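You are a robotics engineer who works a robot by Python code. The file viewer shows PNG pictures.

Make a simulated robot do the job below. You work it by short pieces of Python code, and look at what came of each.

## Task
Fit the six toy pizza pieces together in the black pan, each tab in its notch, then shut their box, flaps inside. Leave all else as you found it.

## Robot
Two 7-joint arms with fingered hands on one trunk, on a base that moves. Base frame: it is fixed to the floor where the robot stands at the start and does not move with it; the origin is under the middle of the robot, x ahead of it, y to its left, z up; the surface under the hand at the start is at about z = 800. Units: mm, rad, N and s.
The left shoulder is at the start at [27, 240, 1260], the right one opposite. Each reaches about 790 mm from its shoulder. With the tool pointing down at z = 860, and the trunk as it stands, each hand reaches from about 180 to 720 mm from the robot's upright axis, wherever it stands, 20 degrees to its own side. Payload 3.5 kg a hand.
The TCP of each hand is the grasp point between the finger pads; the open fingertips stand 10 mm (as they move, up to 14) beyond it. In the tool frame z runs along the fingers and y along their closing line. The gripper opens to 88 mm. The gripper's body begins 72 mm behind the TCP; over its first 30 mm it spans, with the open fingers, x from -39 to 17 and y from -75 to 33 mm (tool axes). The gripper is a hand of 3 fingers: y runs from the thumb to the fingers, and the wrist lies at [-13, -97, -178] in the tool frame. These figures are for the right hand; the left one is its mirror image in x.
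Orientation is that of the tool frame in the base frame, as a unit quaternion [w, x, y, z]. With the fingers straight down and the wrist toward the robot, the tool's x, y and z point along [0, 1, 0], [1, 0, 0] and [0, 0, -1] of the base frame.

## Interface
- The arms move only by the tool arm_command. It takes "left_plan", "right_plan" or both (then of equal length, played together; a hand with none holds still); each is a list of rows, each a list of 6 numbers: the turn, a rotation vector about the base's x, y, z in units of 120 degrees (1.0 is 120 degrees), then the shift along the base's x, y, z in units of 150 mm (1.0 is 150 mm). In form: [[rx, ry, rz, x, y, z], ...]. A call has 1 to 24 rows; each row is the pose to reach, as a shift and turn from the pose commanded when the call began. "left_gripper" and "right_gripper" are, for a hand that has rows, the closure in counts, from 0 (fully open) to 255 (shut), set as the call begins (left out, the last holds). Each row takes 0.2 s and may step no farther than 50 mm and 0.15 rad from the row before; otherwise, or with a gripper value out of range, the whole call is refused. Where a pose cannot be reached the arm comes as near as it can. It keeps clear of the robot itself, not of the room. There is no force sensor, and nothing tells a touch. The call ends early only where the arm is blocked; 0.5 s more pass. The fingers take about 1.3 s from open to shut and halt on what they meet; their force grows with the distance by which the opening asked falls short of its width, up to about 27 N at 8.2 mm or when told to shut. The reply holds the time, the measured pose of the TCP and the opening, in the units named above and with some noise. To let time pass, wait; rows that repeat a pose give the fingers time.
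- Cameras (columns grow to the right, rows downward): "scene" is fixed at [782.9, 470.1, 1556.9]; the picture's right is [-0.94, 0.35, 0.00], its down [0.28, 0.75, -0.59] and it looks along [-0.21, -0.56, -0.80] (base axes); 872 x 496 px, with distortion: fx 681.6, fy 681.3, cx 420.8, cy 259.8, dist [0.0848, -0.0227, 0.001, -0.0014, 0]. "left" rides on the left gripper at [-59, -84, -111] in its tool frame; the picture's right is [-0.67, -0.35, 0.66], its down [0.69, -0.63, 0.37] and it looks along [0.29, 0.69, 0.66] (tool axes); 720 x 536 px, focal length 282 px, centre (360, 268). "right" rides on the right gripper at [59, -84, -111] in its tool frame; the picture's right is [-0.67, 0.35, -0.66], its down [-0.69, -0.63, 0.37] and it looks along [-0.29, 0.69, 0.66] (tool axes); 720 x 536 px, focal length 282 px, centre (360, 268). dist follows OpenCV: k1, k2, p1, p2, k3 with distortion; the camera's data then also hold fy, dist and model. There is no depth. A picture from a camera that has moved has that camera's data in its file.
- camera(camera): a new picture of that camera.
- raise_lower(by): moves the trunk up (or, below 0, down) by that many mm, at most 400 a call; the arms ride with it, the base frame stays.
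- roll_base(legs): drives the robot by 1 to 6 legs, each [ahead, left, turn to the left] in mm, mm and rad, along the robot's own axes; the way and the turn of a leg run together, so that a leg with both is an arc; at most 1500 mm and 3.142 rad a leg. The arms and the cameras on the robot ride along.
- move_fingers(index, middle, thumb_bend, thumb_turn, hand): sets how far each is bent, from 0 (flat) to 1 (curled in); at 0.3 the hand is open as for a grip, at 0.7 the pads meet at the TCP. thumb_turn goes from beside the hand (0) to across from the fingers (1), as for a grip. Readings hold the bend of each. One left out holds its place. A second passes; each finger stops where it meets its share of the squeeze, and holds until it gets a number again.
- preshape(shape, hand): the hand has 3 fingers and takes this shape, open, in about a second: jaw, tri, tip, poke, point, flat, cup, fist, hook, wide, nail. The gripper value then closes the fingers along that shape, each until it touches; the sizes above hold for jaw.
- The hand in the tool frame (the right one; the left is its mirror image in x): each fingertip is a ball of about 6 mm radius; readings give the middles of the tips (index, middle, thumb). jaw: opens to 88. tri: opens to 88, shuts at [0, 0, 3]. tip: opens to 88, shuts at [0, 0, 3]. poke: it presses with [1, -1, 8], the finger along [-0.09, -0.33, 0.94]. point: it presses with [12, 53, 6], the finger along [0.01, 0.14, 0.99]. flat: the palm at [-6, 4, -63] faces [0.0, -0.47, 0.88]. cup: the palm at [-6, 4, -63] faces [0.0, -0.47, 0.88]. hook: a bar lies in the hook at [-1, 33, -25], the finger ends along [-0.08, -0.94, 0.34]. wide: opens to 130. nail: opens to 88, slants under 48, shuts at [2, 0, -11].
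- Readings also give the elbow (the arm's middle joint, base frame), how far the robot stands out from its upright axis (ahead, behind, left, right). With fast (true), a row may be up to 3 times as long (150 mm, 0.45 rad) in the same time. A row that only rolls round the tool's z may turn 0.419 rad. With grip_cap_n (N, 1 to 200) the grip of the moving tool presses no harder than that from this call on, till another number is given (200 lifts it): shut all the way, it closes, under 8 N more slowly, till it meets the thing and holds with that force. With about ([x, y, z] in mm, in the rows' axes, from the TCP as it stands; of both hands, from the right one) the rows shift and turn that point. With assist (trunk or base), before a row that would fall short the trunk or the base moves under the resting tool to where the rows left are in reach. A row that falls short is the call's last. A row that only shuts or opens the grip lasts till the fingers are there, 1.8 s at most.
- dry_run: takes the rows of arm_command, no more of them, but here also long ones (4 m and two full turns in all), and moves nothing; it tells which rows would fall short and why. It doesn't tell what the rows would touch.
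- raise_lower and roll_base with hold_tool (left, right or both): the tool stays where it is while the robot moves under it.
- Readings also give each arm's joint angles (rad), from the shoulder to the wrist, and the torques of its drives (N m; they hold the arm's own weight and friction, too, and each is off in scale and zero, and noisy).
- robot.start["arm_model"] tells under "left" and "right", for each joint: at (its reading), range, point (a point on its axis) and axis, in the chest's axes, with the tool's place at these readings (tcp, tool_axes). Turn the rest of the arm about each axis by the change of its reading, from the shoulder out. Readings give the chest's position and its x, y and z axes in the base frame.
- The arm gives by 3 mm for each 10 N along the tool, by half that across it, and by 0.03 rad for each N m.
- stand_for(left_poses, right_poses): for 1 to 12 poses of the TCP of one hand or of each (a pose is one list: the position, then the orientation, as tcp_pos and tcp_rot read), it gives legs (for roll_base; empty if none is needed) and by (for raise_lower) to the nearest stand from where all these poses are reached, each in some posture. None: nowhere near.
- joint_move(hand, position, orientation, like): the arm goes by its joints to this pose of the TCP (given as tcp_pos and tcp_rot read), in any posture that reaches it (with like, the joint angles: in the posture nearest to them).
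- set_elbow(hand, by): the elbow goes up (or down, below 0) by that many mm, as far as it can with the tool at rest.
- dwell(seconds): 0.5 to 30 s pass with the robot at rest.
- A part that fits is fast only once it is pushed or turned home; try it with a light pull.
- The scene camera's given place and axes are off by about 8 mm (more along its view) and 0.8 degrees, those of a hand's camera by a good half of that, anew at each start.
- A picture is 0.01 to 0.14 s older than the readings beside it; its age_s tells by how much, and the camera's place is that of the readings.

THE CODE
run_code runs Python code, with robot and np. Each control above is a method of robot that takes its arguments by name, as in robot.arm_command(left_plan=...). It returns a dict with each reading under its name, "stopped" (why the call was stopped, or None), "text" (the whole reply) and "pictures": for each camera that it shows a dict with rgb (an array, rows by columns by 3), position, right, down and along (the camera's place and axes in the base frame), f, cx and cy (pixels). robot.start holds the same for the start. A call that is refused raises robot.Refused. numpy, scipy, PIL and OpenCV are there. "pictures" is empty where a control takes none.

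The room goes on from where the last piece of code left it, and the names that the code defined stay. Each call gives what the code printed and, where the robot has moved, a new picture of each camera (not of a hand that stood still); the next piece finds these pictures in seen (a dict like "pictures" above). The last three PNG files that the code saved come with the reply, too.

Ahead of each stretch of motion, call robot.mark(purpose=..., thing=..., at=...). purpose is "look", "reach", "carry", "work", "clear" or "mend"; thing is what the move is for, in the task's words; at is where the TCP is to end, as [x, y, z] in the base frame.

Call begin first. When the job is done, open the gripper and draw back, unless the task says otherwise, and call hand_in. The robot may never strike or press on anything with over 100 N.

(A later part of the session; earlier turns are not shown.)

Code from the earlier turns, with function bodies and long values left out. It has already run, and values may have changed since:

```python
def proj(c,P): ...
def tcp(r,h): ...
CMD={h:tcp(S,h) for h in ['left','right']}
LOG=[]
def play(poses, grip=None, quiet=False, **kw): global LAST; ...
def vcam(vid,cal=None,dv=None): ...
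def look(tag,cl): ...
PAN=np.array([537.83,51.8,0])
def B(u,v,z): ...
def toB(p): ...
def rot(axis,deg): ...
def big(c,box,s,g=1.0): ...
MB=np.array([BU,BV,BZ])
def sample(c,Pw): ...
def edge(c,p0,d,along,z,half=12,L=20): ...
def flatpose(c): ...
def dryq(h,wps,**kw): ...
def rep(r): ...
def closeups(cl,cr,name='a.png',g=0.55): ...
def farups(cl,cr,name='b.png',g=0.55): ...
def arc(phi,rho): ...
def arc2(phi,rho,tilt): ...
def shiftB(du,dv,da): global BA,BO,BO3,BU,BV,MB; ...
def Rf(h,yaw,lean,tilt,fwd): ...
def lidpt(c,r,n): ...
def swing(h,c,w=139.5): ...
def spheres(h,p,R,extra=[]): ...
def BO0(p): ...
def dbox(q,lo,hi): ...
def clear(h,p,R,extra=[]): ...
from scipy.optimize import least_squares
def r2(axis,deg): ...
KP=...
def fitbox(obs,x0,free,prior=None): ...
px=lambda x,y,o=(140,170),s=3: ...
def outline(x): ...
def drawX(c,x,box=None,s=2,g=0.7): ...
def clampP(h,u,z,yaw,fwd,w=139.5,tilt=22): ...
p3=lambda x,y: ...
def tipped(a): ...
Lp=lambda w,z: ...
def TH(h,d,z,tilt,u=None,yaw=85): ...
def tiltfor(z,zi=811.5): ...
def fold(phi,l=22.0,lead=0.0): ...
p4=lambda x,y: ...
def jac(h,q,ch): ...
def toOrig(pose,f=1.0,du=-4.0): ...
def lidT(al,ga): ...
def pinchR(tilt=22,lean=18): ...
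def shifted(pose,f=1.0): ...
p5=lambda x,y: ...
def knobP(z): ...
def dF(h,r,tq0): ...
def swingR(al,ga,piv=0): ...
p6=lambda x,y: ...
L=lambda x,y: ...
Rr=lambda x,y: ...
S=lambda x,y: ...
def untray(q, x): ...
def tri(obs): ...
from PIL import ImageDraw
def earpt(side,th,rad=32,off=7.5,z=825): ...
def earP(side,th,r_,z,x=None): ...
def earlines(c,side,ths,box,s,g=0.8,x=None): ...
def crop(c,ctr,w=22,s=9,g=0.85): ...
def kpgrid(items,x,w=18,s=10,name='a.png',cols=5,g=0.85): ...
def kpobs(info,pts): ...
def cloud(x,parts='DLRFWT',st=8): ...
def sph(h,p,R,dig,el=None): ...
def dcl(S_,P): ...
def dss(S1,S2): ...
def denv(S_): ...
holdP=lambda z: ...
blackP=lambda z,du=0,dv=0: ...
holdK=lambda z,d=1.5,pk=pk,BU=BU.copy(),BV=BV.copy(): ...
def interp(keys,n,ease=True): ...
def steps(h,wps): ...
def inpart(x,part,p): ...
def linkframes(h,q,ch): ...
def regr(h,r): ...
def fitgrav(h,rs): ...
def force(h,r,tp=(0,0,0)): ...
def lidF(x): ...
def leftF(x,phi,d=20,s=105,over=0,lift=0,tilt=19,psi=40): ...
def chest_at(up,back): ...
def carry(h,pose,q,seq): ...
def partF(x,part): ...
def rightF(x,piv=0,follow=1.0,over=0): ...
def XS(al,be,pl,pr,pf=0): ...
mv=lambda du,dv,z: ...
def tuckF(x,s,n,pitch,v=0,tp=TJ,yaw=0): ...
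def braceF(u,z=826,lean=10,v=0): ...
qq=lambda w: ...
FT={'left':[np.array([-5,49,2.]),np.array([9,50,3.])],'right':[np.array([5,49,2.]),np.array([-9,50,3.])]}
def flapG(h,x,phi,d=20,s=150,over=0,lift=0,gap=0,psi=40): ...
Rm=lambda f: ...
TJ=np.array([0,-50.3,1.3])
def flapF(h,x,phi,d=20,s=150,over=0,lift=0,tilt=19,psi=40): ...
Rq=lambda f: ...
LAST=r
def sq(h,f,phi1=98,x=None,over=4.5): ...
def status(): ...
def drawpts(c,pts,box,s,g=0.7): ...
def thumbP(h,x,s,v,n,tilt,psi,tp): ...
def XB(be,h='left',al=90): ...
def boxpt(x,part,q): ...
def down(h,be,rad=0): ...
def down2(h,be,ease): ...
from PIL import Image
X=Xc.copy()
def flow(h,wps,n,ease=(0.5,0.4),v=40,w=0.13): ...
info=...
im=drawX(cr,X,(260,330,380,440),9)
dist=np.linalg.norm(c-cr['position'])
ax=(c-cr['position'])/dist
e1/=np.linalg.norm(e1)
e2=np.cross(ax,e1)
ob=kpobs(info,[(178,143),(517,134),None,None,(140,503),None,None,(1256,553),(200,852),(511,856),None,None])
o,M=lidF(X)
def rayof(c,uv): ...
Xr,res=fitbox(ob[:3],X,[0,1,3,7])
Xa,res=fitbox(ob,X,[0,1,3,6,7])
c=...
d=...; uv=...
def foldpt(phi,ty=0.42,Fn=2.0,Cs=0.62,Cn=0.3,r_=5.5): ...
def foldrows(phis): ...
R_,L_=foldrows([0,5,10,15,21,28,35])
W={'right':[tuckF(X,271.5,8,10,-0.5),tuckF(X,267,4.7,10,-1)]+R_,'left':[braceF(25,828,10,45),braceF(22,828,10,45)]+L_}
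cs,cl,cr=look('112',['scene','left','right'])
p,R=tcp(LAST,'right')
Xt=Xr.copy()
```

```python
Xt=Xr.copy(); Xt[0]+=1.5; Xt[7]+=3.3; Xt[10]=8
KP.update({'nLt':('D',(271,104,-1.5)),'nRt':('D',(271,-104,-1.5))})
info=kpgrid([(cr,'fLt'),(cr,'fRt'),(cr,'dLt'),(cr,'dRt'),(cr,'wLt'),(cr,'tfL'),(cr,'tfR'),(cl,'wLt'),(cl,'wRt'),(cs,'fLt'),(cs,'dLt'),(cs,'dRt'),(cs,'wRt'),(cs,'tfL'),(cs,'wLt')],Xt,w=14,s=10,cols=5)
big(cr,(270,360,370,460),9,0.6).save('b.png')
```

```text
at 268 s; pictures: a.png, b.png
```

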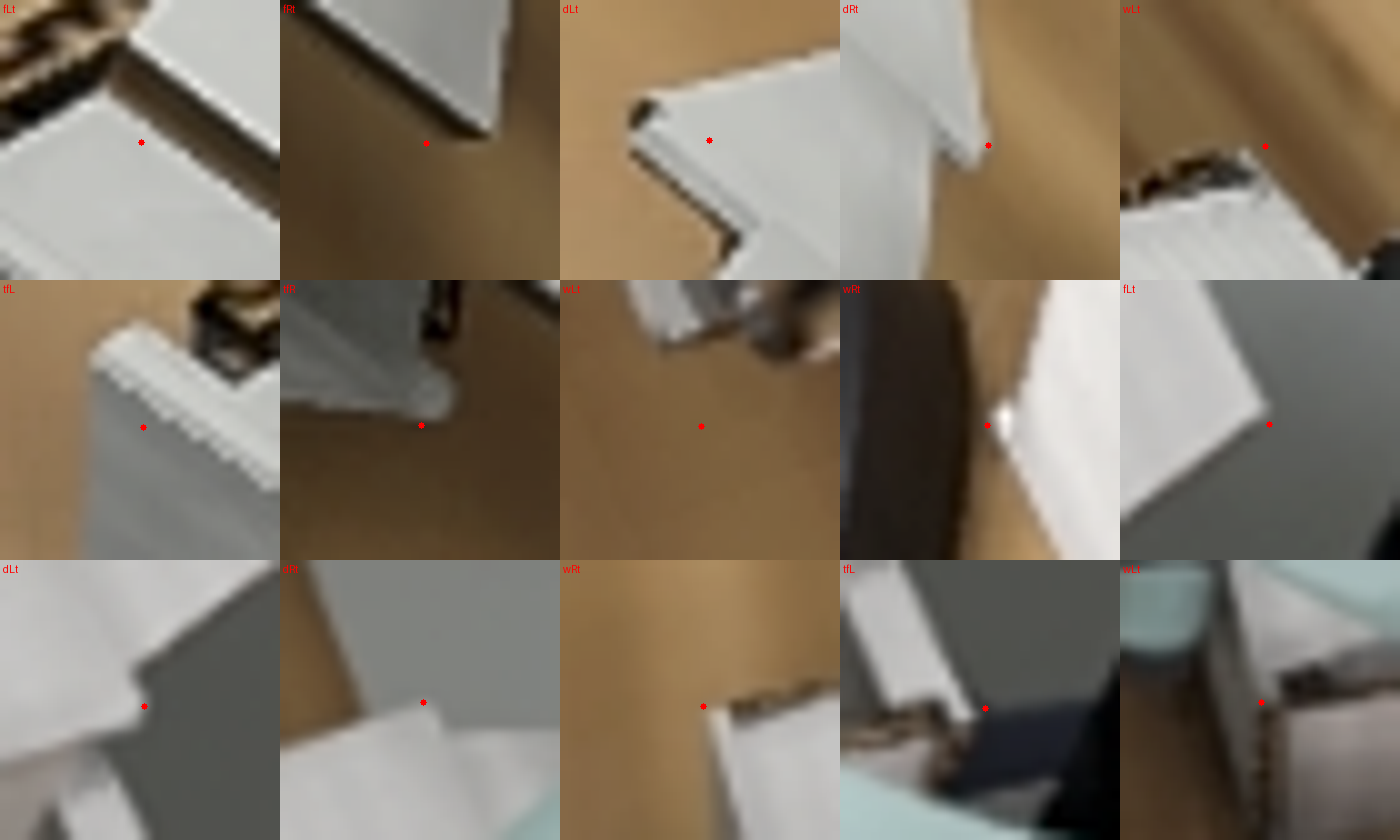

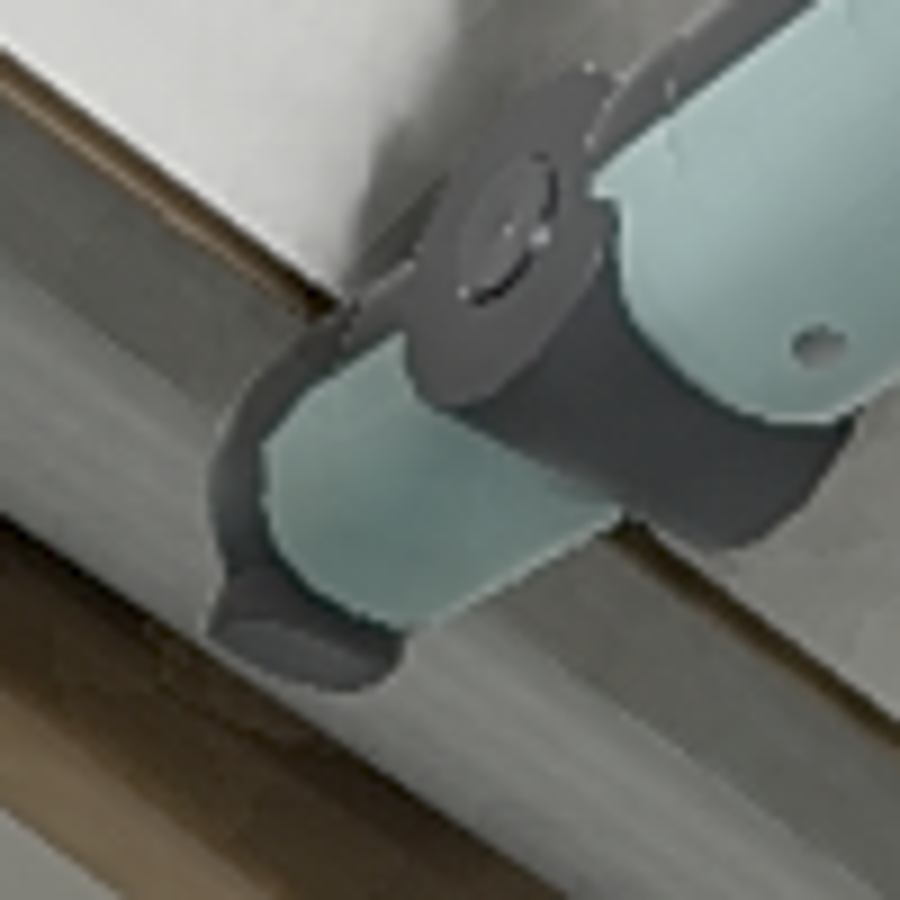

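```python
KP['dLt']=('D',(271.8,112.3,-1.2)); KP['dRt']=('D',(271.8,-112.3,-1.2)); KP['wLt']=('W',(43,116.5,-1.0)); KP['wRt']=('W',(43,-116.5,-1.0))
ob=kpobs(info,[(128,38),(494,133),(636,120),(982,160),(1245,150),None,None,(662,346),(993,415),(1270,410),(143,716),(435,703),(707,710),None,None])
for sel in (range(len(ob)),range(5)):
    x,res=fitbox([ob[i] for i in sel],Xt,[0,1,3,7,10]); print(res.round(1), 'beta',180-x[6]-x[7])
    o_,M_=lidF(x); p,R=tcp(LAST,'right'); th=p+R@np.array(LAST['right_fingertips'][2]); print('thumb',(M_.T@(th-o_)).round(1),inpart(x,'F',th),'fingers',[(M_.T@(p+R@f-o_)).round(1) for f in FT['right']],'tip',(M_.T@(boxpt(x,'F',(302,0,-1.5))-o_)).round(1),'thumb B',toB(th).round(1))
    F=force('right',LAST,LAST['right_fingertips'][2]); print((M_.T@MB.T@F[0]).round(1),F[1],F[2])
Xs=x.copy()
print(force('left',LAST,(-14,52,-15)))
r0=LOG[-2]; print(force('right',r0,TJ),force('left',r0,(-14,52,-15)))
```

```text
{'du': -4.3, 'dv': -0.3, 'dz': 0.0, 'yaw': -1.0, 'tilt': 0.0, 'roll': 0.0, 'alpha': 86.7, 'gamma': 82.0, 'phiL': 81.5, 'phiR': 79.9, 'phiF': -1.6} rms 2.32
[ 4.2 -0.1 -0.7  1.3  1.5 -0.2 -0.3  2.6  2.2 -0.4  3.2  8.2 -0.2 -1.5 -0.   0.2  0.9  0.8 -0.  -0.2  0.4 -1.8] beta 11.313954133997385
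thumb [262.6  -1.4  -1.4] [305.6  -1.4   2.3] fingers [array([160.2,   4.5,  21.5]), array([158.9,  -9.5,  20.9])] tip [258.9   0.    2.4] thumb B [-256.4    2.6  896.2]
[-8.6 -0.2 -0. ] [0.4 0.5 1.1] [ 0.29 -0.57 -0.21  0.11  0.1  -0.16  0.07]
{'du': -4.4, 'dv': 1.7, 'dz': 0.0, 'yaw': -0.5, 'tilt': 0.0, 'roll': 0.0, 'alpha': 86.7, 'gamma': 81.9, 'phiL': 81.5, 'phiR': 79.9, 'phiF': -1.3} rms 0.93
[ 1.4  0.4 -0.2 -0.1 -1.3 -0.7  0.   1.   0.4 -1.8] beta 11.424831268982317
thumb [262.5  -1.5  -1.9] [305.4  -1.5   2.6] fingers [array([160. ,   3.6,  21.3]), array([158.8, -10.4,  20.6])] tip [259.   -0.    2.2] thumb B [-256.4    2.6  896.2]
[-8.6 -0.2 -0. ] [0.4 0.5 1.1] [ 0.29 -0.57 -0.21  0.11  0.1  -0.16  0.07]
(array([-7.7, -3. , -0.9]), array([0.4, 0.7, 0.8]), array([-0.1 ,  0.17, -0.1 ,  0.02,  0.  , -0.03,  0.08]))
(array([-0. , -0.2,  0.1]), array([0.4, 0.5, 1.1]), array([-0.12,  0.4 ,  0.08, -0.14, -0.02,  0.06, -0.02])) (array([ 0.7, -0.9, -1.5]), array([0.4, 0.7, 0.7]), array([-0.5 ,  0.52, -0.08,  0.23,  0.02,  0.01,  0.04]))
at 268 s; pictures: none, as the robot has not moved
```

```python
l10,r10,r11,s11,l08,r08=[vcam(k) for k in ('l110','r110','r111','s111','l108','r108')]
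Xq=Xr.copy()
KP.update({'foL':('T',(-235,116,41)),'foR':('T',(-235,-116,41)),'fiL':('T',(-225,111,41)),'fiR':('T',(-225,-111,41)),'fbL':('T',(-236,116,0)),'fbR':('T',(-236,-116,0))})
info=kpgrid([(l10,'foL'),(r11,'foL'),(s11,'foL'),(r08,'foL'),(r10,'foR'),(r11,'foR'),(l08,'foR'),(r11,'fbL')],Xq,w=18,s=10,cols=4)
W_=Image.new('RGB',(1440,1000))
W_.paste(big(l08,(400,170,640,500),3,0.55),(0,0)); W_.paste(big(r08,(90,170,330,500),3,0.5),(720,0)); W_.save('b.png')
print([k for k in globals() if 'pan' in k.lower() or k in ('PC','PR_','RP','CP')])
```

```text
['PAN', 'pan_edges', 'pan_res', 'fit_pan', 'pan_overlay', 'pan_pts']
at 268 s; pictures: a.png, b.png
```

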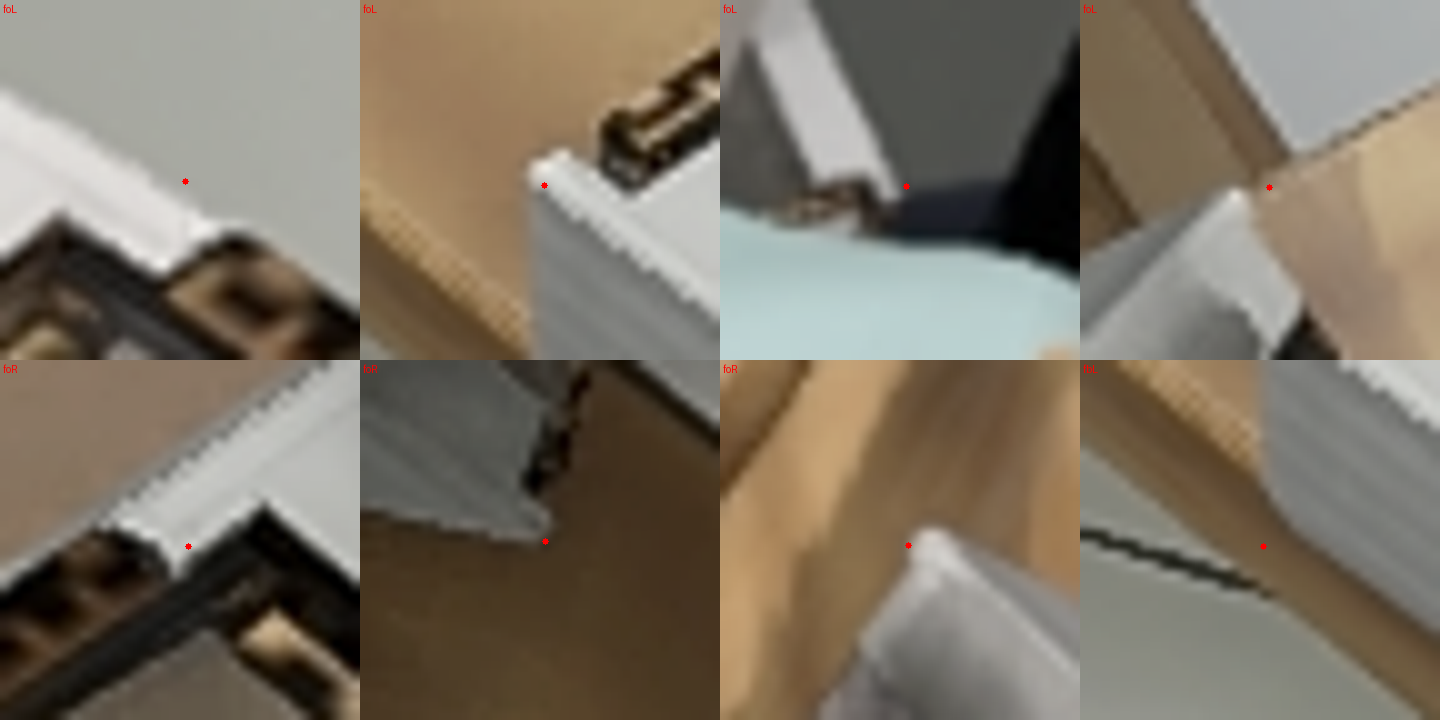

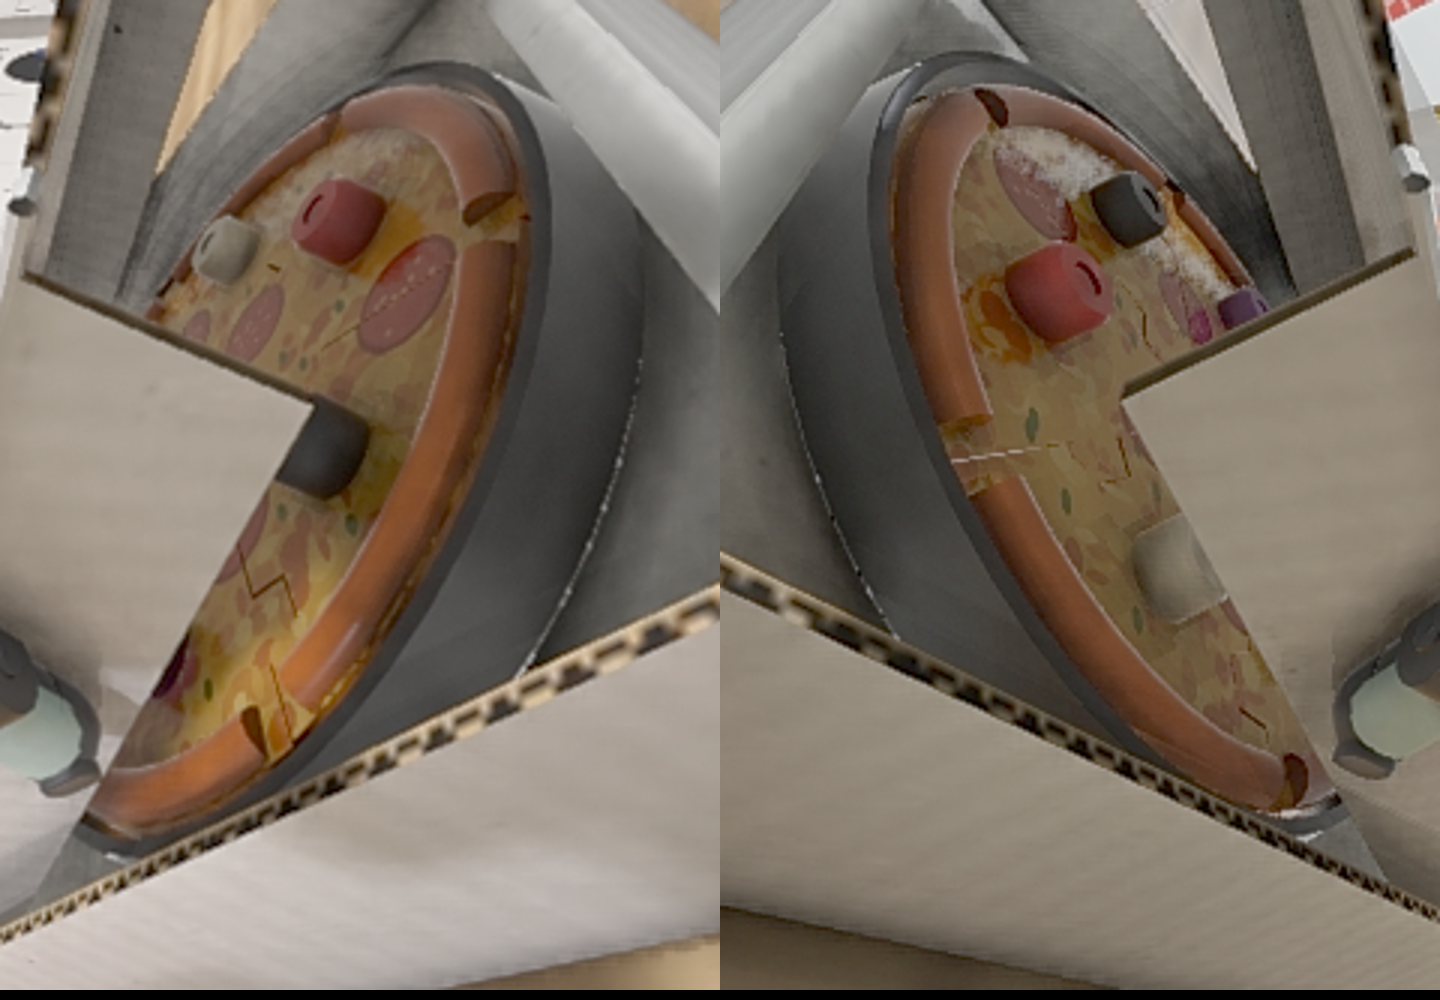

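```python
print(PAN)
ob=kpobs(info,[(205,232),(548,163),(890,194),(1238,194),(130,528),(543,520),(930,533),None])
for sel in ((0,1,2,3),(4,5,6)):
    P,res=tri([(ob[i][0],ob[i][2]) for i in sel]); print(toB(P).round(1),inpart(Xr,'T',P),res.round(1))
# pan rim (outer top edge)
Lp=[(450,60),(505,78),(538,130),(552,210),(545,310),(515,420),(470,540),(410,650),(345,735),(100,853)]
Rp=[(965,50),(905,72),(875,130),(868,220),(882,330),(925,460),(985,570),(1060,675),(1110,730),(1330,828)]
rays=[rayof(l08,(400+(x+.5)/3-.5,170+(y+.5)/3-.5)) for x,y in Lp]+[rayof(r08,(90+(x-720+.5)/3-.5,170+(y+.5)/3-.5)) for x,y in Rp]
def f(y):
    out=[]
    for a,d in rays:
        t=(y[2]-a[2])/d[2]; q=inpart(Xr,'T',a+t*d) if False else toB(a+t*d); out.append(np.hypot(q[0]-y[0],q[1]-y[1])-y[3])
    return out
s=least_squares(f,[-118,0,825,103]); print(s.x.round(1),np.round(s.fun,1)); print(inpart(Xr,'T',B(*s.x[:3])))
```

```text
[537.13  50.18   0.  ]
[-238.7  119.6  841.8] [-234.2  116.7   39.3] [ 0.3  0.1 -0.1  1.6  0.9  0.6  2.1  1.1]
[-242.7 -113.   842.3] [-236.  -116.    39.8] [ 0.9  0.7 -1.3  3.2  0.   0.5]
[-120.8   -0.2  821.8   99.8] [ 0.1  0.5  0.  -0.3 -0.4 -0.8 -0.1  0.5  0.6 -0.1 -0.6  0.2  0.1  0.   0.6  0.8 -0.  -0.6 -0.9  0.3]
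[-115.2   -2.    19.3]
at 268 s; pictures: none, as the robot has not moved
```

```python
TD=np.array([-0.4,-56.3,-1.4])
def thumbW(u,z,pitch,v=1.5,tp=TD):
    t=np.radians(pitch); y=MB.T@np.array([np.cos(t),0,np.sin(t)]); zz=MB.T@np.array([np.sin(t),0,-np.cos(t)]); R=np.array([np.cross(y,zz),y,zz]).T
    R=rot(np.array([0,0,1.]),-0.9)@R
    return (B(u,v,z)-R@np.asarray(tp),R)
p,R=CMD['right']; print('cmd deflected thumb',toB(p+R@TD).round(1),'pitch',np.degrees(np.arcsin(R[2,1])).round(1), 'tip',toB(boxpt(Xs,'F',(302,0,0))).round(1),'hinge',toB(boxpt(Xs,'W',(43,0,1.8))).round(1))
Hh=toB(boxpt(Xs,'W',(43,0,1.8)))[[0,2]]; E_=np.array([-240,841.3])
def crease(be): b=np.radians(be); return Hh+228*np.array([-np.cos(b),np.sin(b)])+1.8*np.array([np.sin(b),np.cos(b)])
def tipW(be,pw): f=np.radians(pw); return crease(be)+31*np.array([-np.cos(f),-np.sin(f)])
from scipy.optimize import brentq
def be_on(pw): f=np.radians(pw); return brentq(lambda be:(crease(be)-E_)@np.array([-np.sin(f),np.cos(f)])-3.2,-3,12)
def cmdrow(be,pw,Fu,Fz,pitch,off0=(-3.9,-1.6),p0=3.4,dz=0):
    a=np.radians(pitch-p0); off=np.array([[np.cos(a),-np.sin(a)],[np.sin(a),np.cos(a)]])@np.array(off0)
    c=tipW(be,pw)+off; return c+np.array([0.42*Fu,-0.3*Fz+dz]),c
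plan=[(10.2,-11.4,9,2,4.7,0),(7.8,-9,10,2,7.3,0),(5.2,-6.4,10,2,10,0),(2.7,-3.9,10.5,2,12.4,0),(0.8,-2,12,2,14,0),(be_on(0),0,15,4,15,0),(be_on(6),6,18,8,16,-0.3),(be_on(13),13,19,7,17,-0.7),(be_on(21),21,19,5,17.7,-1.1),(be_on(30),30,19,3,18.3,-1.5)]
print(cmdrow(11.4,-12.7,8.6,1.7,3.4))
W={'right':[],'left':[]}
for be,pw,Fu,Fz,pi_,dz in plan:
    c,a=cmdrow(be,pw,Fu,Fz,pi_,dz=dz); P=thumbW(c[0],c[1],pi_); W['right'].append(P); W['left'].append(braceF(16-0.25*(Fu-8.6),828,10,45))
    x=Xs.copy(); x[7]=180-x[6]-be; x[10]=pw+be; o_,M_=lidF(x)
    print(round(be,1),pw,c.round(1),a.round(1),'fingers n',[round((M_.T@(P[0]+P[1]@f-o_))[2],1) for f in FT['right']])
print([steps(h,W[h]) for h in W],dryq('right',W['right']))
```

```text
cmd deflected thumb [-253.3    1.1  895.6] pitch 3.4 tip [-252.5    4.   898. ] hinge [  0.9   1.6 844.2]
(array([-252.78,  895.77]), array([-256.39,  896.28]))
10.2 -11.4 [-253.7  890.2] [-257.4  890.8] fingers n [np.float64(22.2), np.float64(21.5)]
7.8 -9 [-254.9  879.3] [-259.1  879.9] fingers n [np.float64(22.4), np.float64(21.7)]
5.2 -6.4 [-256.3  867.5] [-260.5  868.1] fingers n [np.float64(22.4), np.float64(21.7)]
2.7 -3.9 [-256.9  856.1] [-261.3  856.7] fingers n [np.float64(22.1), np.float64(21.3)]
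0.8 -2 [-256.5  847.4] [-261.6  848. ] fingers n [np.float64(21.4), np.float64(20.7)]
-0.4 0 [-255.3  840.9] [-261.6  842.1] fingers n [np.float64(19.9), np.float64(19.2)]
-0.0 6 [-253.8  837.5] [-261.4  840.2] fingers n [np.float64(17.4), np.float64(16.7)]
0.4 13 [-252.7  835.3] [-260.7  838.1] fingers n [np.float64(15.8), np.float64(15.1)]
0.9 21 [-251.4  833.5] [-259.4  836.1] fingers n [np.float64(13.8), np.float64(13.2)]
1.6 30 [-249.2  832.1] [-257.2  834.5] fingers n [np.float64(11.6), np.float64(11.0)]
[(np.float64(9.4), np.float64(0.047)), (np.float64(0.7), np.float64(0.0))] every row is in reach
at 268 s; pictures: scene
```

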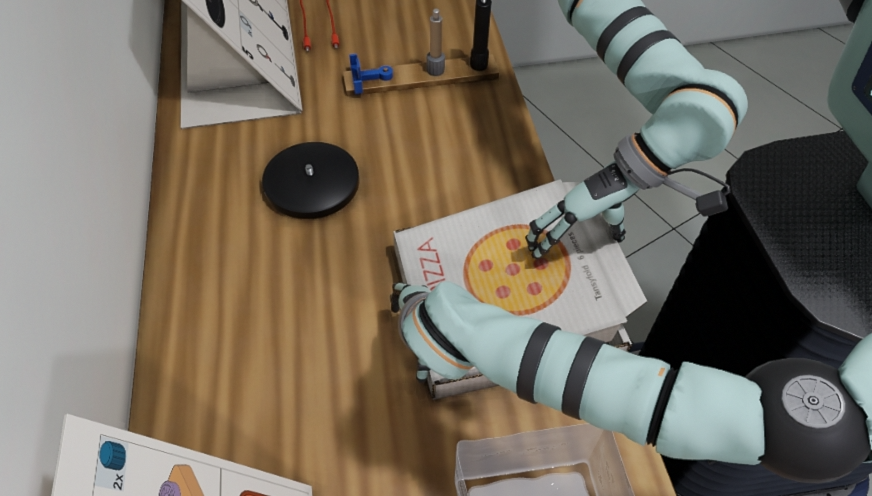

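```python
plan=[(10.2,-11.4,10,2,4.7,0),(7.8,-9,11.5,2,7.3,0),(5.2,-6.4,12.5,2,10,0),(2.7,-3.9,13,2,12.4,0),(0.8,-2,14,2,14,0),(be_on(0),0,16,4,15,0),(be_on(6),6,18.5,8,16,-0.3),(be_on(13),13,19,7,17.2,-0.7),(be_on(21),21,19,5,18.4,-1.1),(be_on(30),30,19,3,19.5,-1.5)]
W={'right':[],'left':[]}
for be,pw,Fu,Fz,pi_,dz in plan:
    c,a=cmdrow(be,pw,Fu,Fz,pi_,dz=dz); W['right'].append(thumbW(c[0]-0.3,c[1],pi_,1.2)); W['left'].append(braceF(16-0.25*(Fu-8.6),828,10,45))
robot.mark(purpose='work',thing='front flap of the pizza box',at=[float(a) for a in W['right'][-1][0].round()])
r=play(W)
print('right',force('right',LAST,LAST['right_fingertips'][2])[0],'left',force('left',LAST,(-14,52,-15))[0])
cs,cl,cr=look('113',['scene','left','right'])
p,R=tcp(LAST,'right'); print(toB(p+R@np.array(LAST['right_fingertips'][2])).round(1))
Xt=Xs.copy(); Xt[7]=180-Xt[6]-1.6; Xt[10]=31.6
drawX(cs,Xt,(330,100,760,496),2.4,0.9).save('a.png')
drawX(cl,Xt,None,1.3).save('b.png')
drawX(cr,Xt,(0,60,540,536),2.3).save('c.png')
```

```text
t 270.9 stopped None
right [431.5  55.1 848.9] err [-3.9   2.   -0.58] [0.13 1.23 0.09] open 86.3 tips [[5.9, 49.0, 2.0], [-8.6, 49.9, 3.2], [-0.4, -49.6, 1.7]] q [1.333, 0.574, -1.593, 2.215, 0.948, -2.199, 2.676] tq [13.27, 9.88, 4.97, -2.85, -2.22, -2.45, 0.25] elbow [309.6, -214.4, 1047.0]
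left [652.2  72.2 830.8] err [3.99 0.95 0.83] [-0.08  0.13  1.55] open 75.2 tips [[-5.5, 46.1, 3.2], [9.2, 50.1, 2.7], [-2.2, -46.7, 1.0]] q [1.381, 0.517, -1.203, 0.918, 2.1, -1.025, -0.799] tq [7.24, -2.05, 3.26, 4.17, 2.25, -1.94, -0.05] elbow [434.0, 365.7, 1064.5]
right [14.8 -1.3 -1. ] left [-17.6  -5.2  -3.3]
[-246.6    2.5  831.7]
at 271 s; pictures: scene, right, left, a.png, b.png, c.png
```

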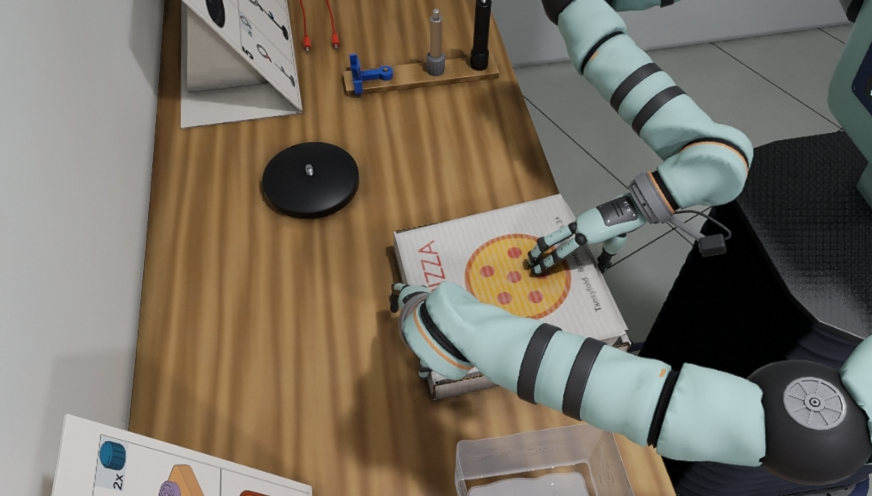

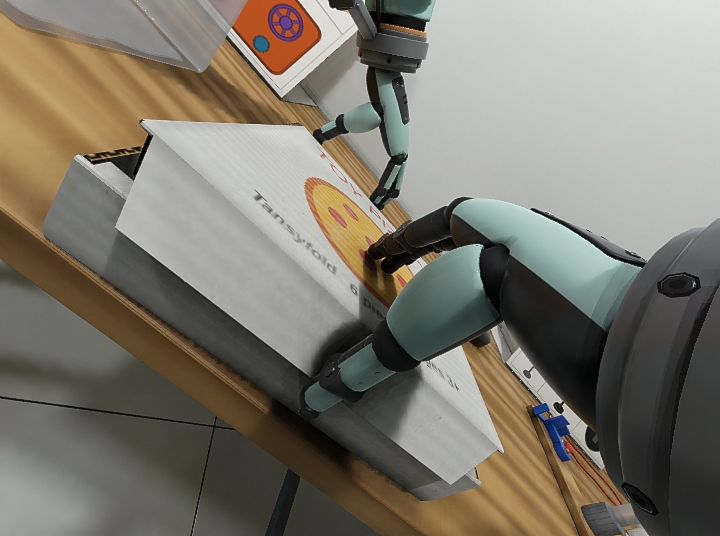

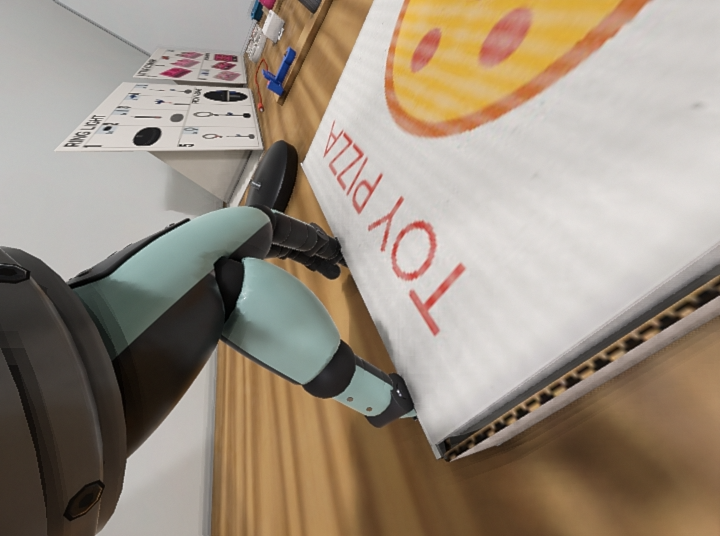

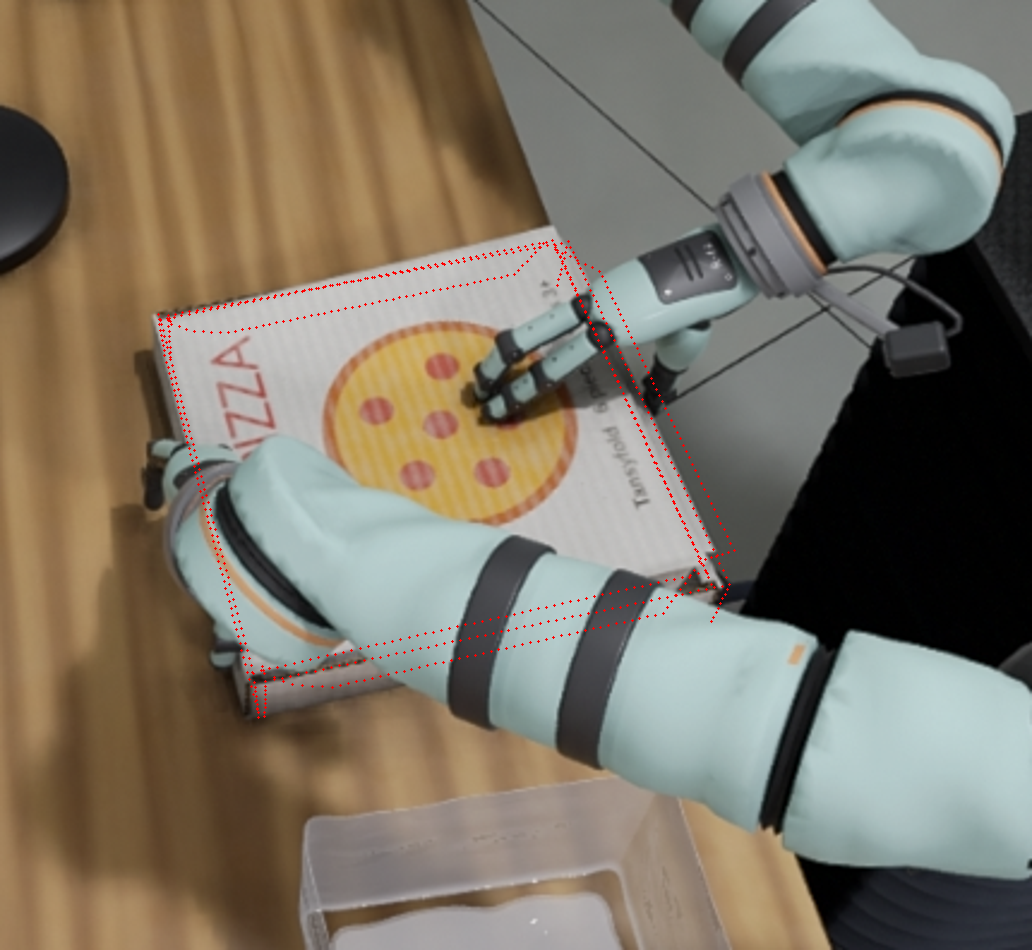

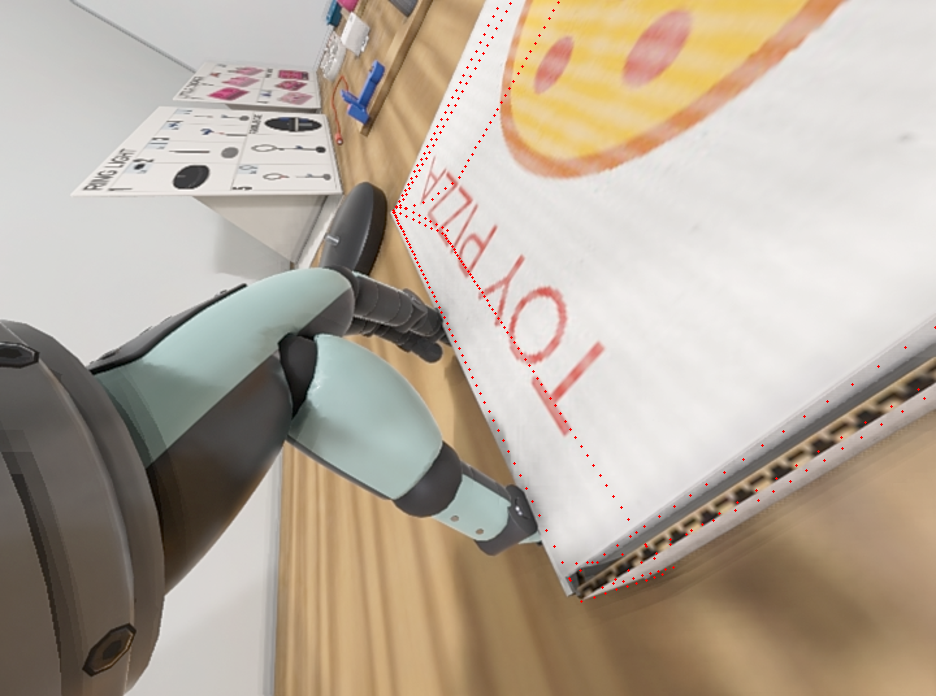

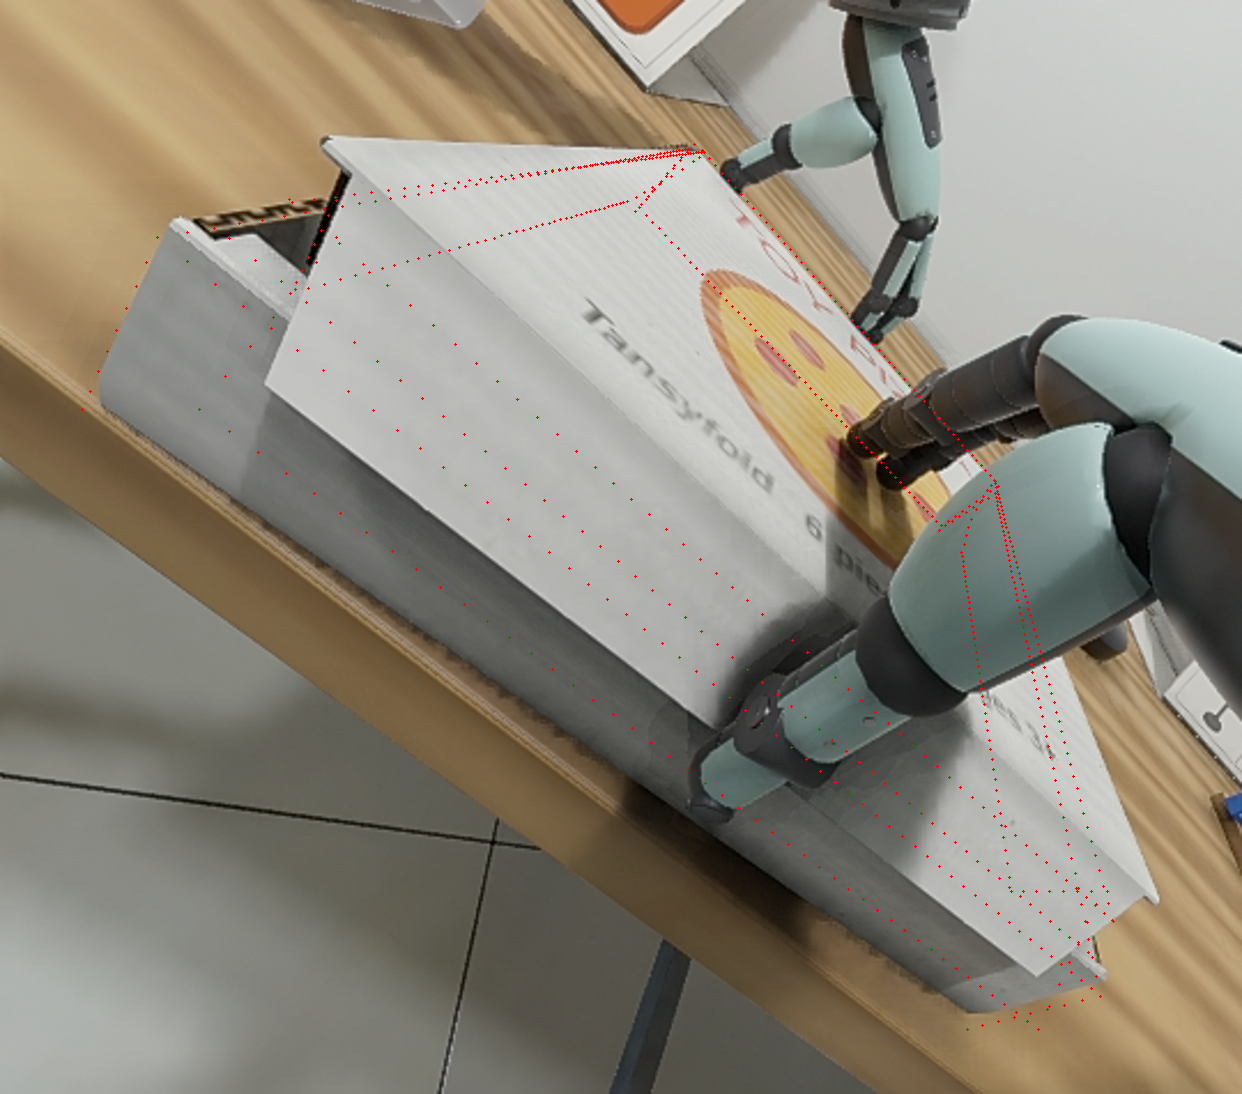

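```python
Xt=Xs.copy(); Xt[7]=180-Xt[6]-5; Xt[10]=62
info=kpgrid([(cr,'fLt'),(cr,'fRt'),(cr,'dLt'),(cr,'dRt'),(cr,'wLt'),(cr,'foL'),(cr,'foR'),(cr,'fbL'),(cr,'fbR'),(cs,'dLt'),(cs,'dRt'),(cs,'wRt'),(cs,'foL'),(cl,'wLt'),(cl,'wRt')],Xt,w=16,s=9,cols=5)
big(cr,(270,320,390,440),9,0.6).save('b.png')
big(cs,(560,180,660,360),6,0.8).save('c.png')
```

```text
at 271 s; pictures: a.png, b.png, c.png
```

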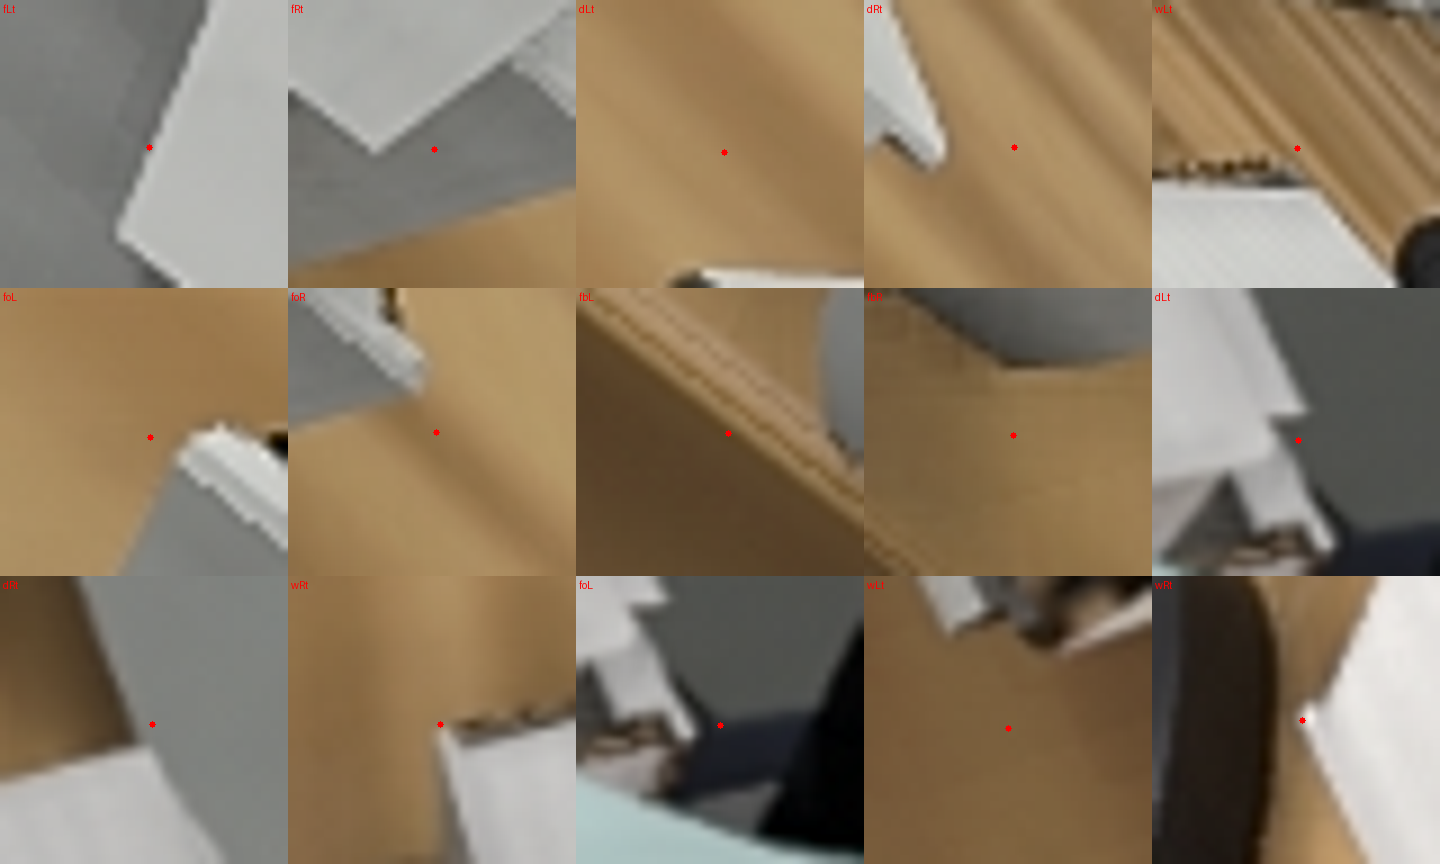

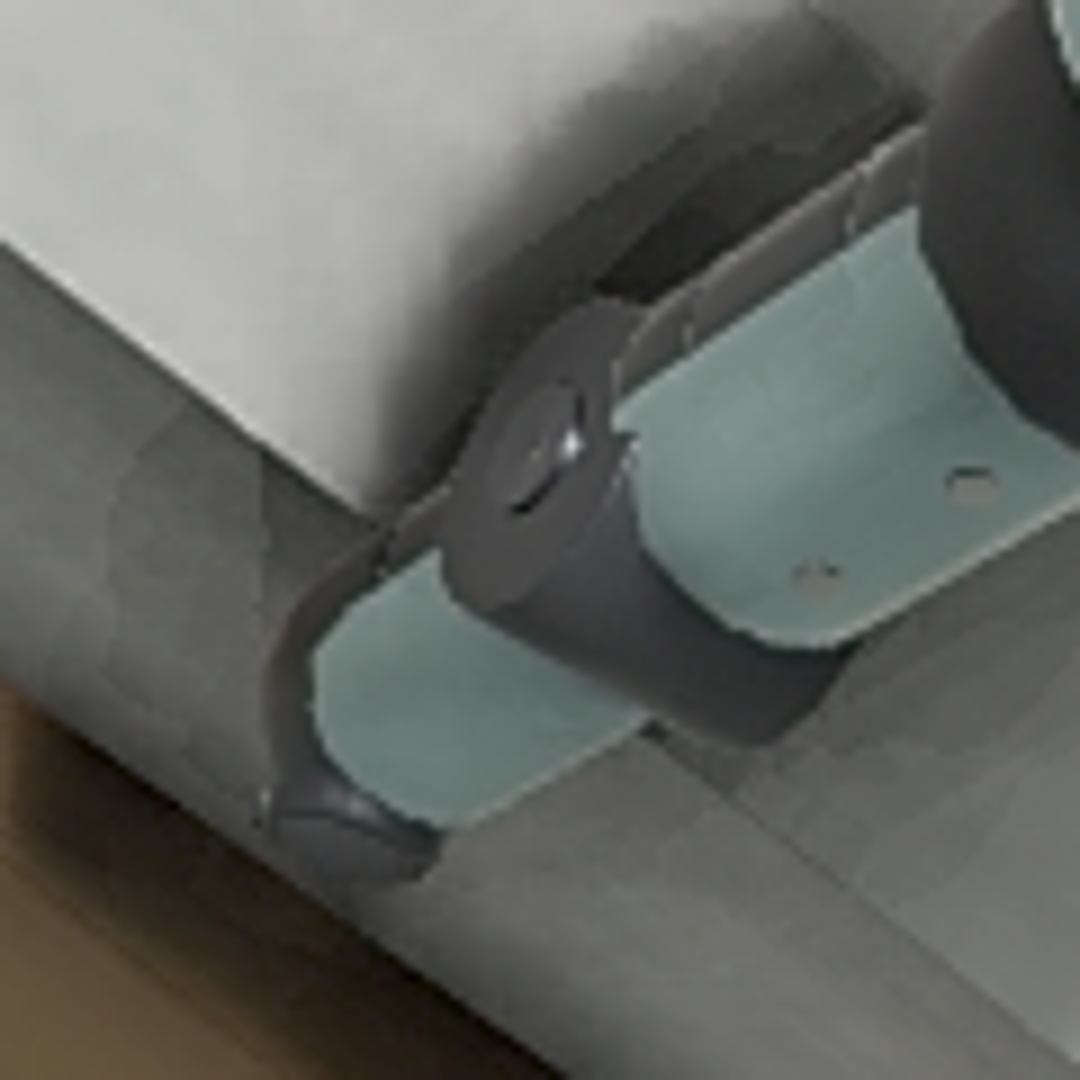

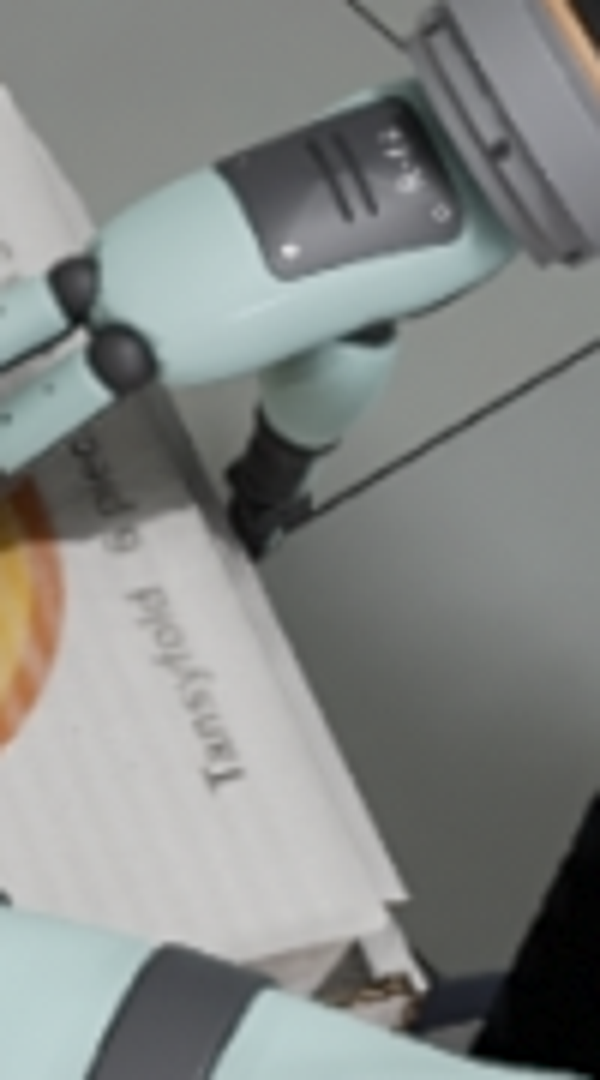

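```python
KP.update({'foL':('T',(-235,116.5,40)),'foR':('T',(-235,-116.5,40))})
ob=kpobs(info,[(117,236),(374,153),(682,286),(942,160),(1298,165),(203,440),(420,378),None,None,(1282,458),(150,748),(442,732),(693,735),None,(1305,712)])
ob.append((cs,'fLt',(560+410/6-.5,180+898/6-.5)))
for sel in (range(len(ob)),range(7)):
    x,res=fitbox([ob[i] for i in sel],Xt,[0,1,3,6,7,10],prior=lambda x:(x[6]-88)*0.3); print(res.round(1), 'beta',180-x[6]-x[7])
    o_,M_=lidF(x); p,R=tcp(LAST,'right'); th=p+R@np.array(LAST['right_fingertips'][2]); print('thumb',(M_.T@(th-o_)).round(1),inpart(x,'F',th),'fingers',[(M_.T@(p+R@f-o_)).round(1) for f in FT['right']],'tip out',toB(boxpt(x,'F',(302,0,-1.5))).round(1),'crease',toB(boxpt(x,'D',(271,0,0))).round(1),'wall edge',toB(boxpt(x,'T',(-235,0,39))).round(1),'thumb B',toB(th).round(1),'pitch',np.degrees(np.arcsin(R[2,1])).round(1))
Xs2=x.copy()
drawX(cr,Xs2,(0,60,540,536),2.3).save('c.png')
print(LAST['right_bend'],LAST['left_bend'])
```

```text
{'du': -1.7, 'dv': 1.7, 'dz': 0.0, 'yaw': -0.4, 'tilt': 0.0, 'roll': 0.0, 'alpha': 89.3, 'gamma': 86.9, 'phiL': 81.5, 'phiR': 79.9, 'phiF': 60.9} rms 0.9
[-0.   0.  -1.2  0.7 -0.  -2.1 -0.2  0.2  0.2 -2.1  0.8  0.6 -0.3  1.   0.5 -0.1 -0.9 -0.4 -1.  -0.8  0.8 -0.2 -1.1  1.8  0.3  0.7  0.4] beta 3.762435330366614
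thumb [247.   -1.  -30.6] [307.   -1.   -1.7] fingers [array([155.4,   3.8,   6.1]), array([154.2, -10.2,   5.5])] tip out [-243.7    3.5  835.8] crease [-225.6    3.4  861.1] wall edge [-236.7    3.5  841.5] thumb B [-246.6    2.5  831.7] pitch 18.3
{'du': -1.7, 'dv': 2.0, 'dz': 0.0, 'yaw': -0.3, 'tilt': 0.0, 'roll': 0.0, 'alpha': 89.0, 'gamma': 87.2, 'phiL': 81.5, 'phiR': 79.9, 'phiF': 60.2} rms 0.88
[-0.1  0.3 -0.8  0.5  0.2 -1.8 -0.4 -0.4 -0.  -2.3  0.4  1.  -0.3  0.7  0.3] beta 3.751426414954892
thumb [247.2  -0.9 -30.6] [307.1  -0.9  -1.5] fingers [array([155.6,   3.8,   6.1]), array([154.4, -10.3,   5.5])] tip out [-243.8    3.4  836. ] crease [-225.4    3.3  861. ] wall edge [-236.7    3.3  841.5] thumb B [-246.6    2.5  831.7] pitch 18.3
[0.3, 0.3, 0.31, 0.97] [0.34, 0.3, 0.38, 0.97]
at 271 s; pictures: c.png
```

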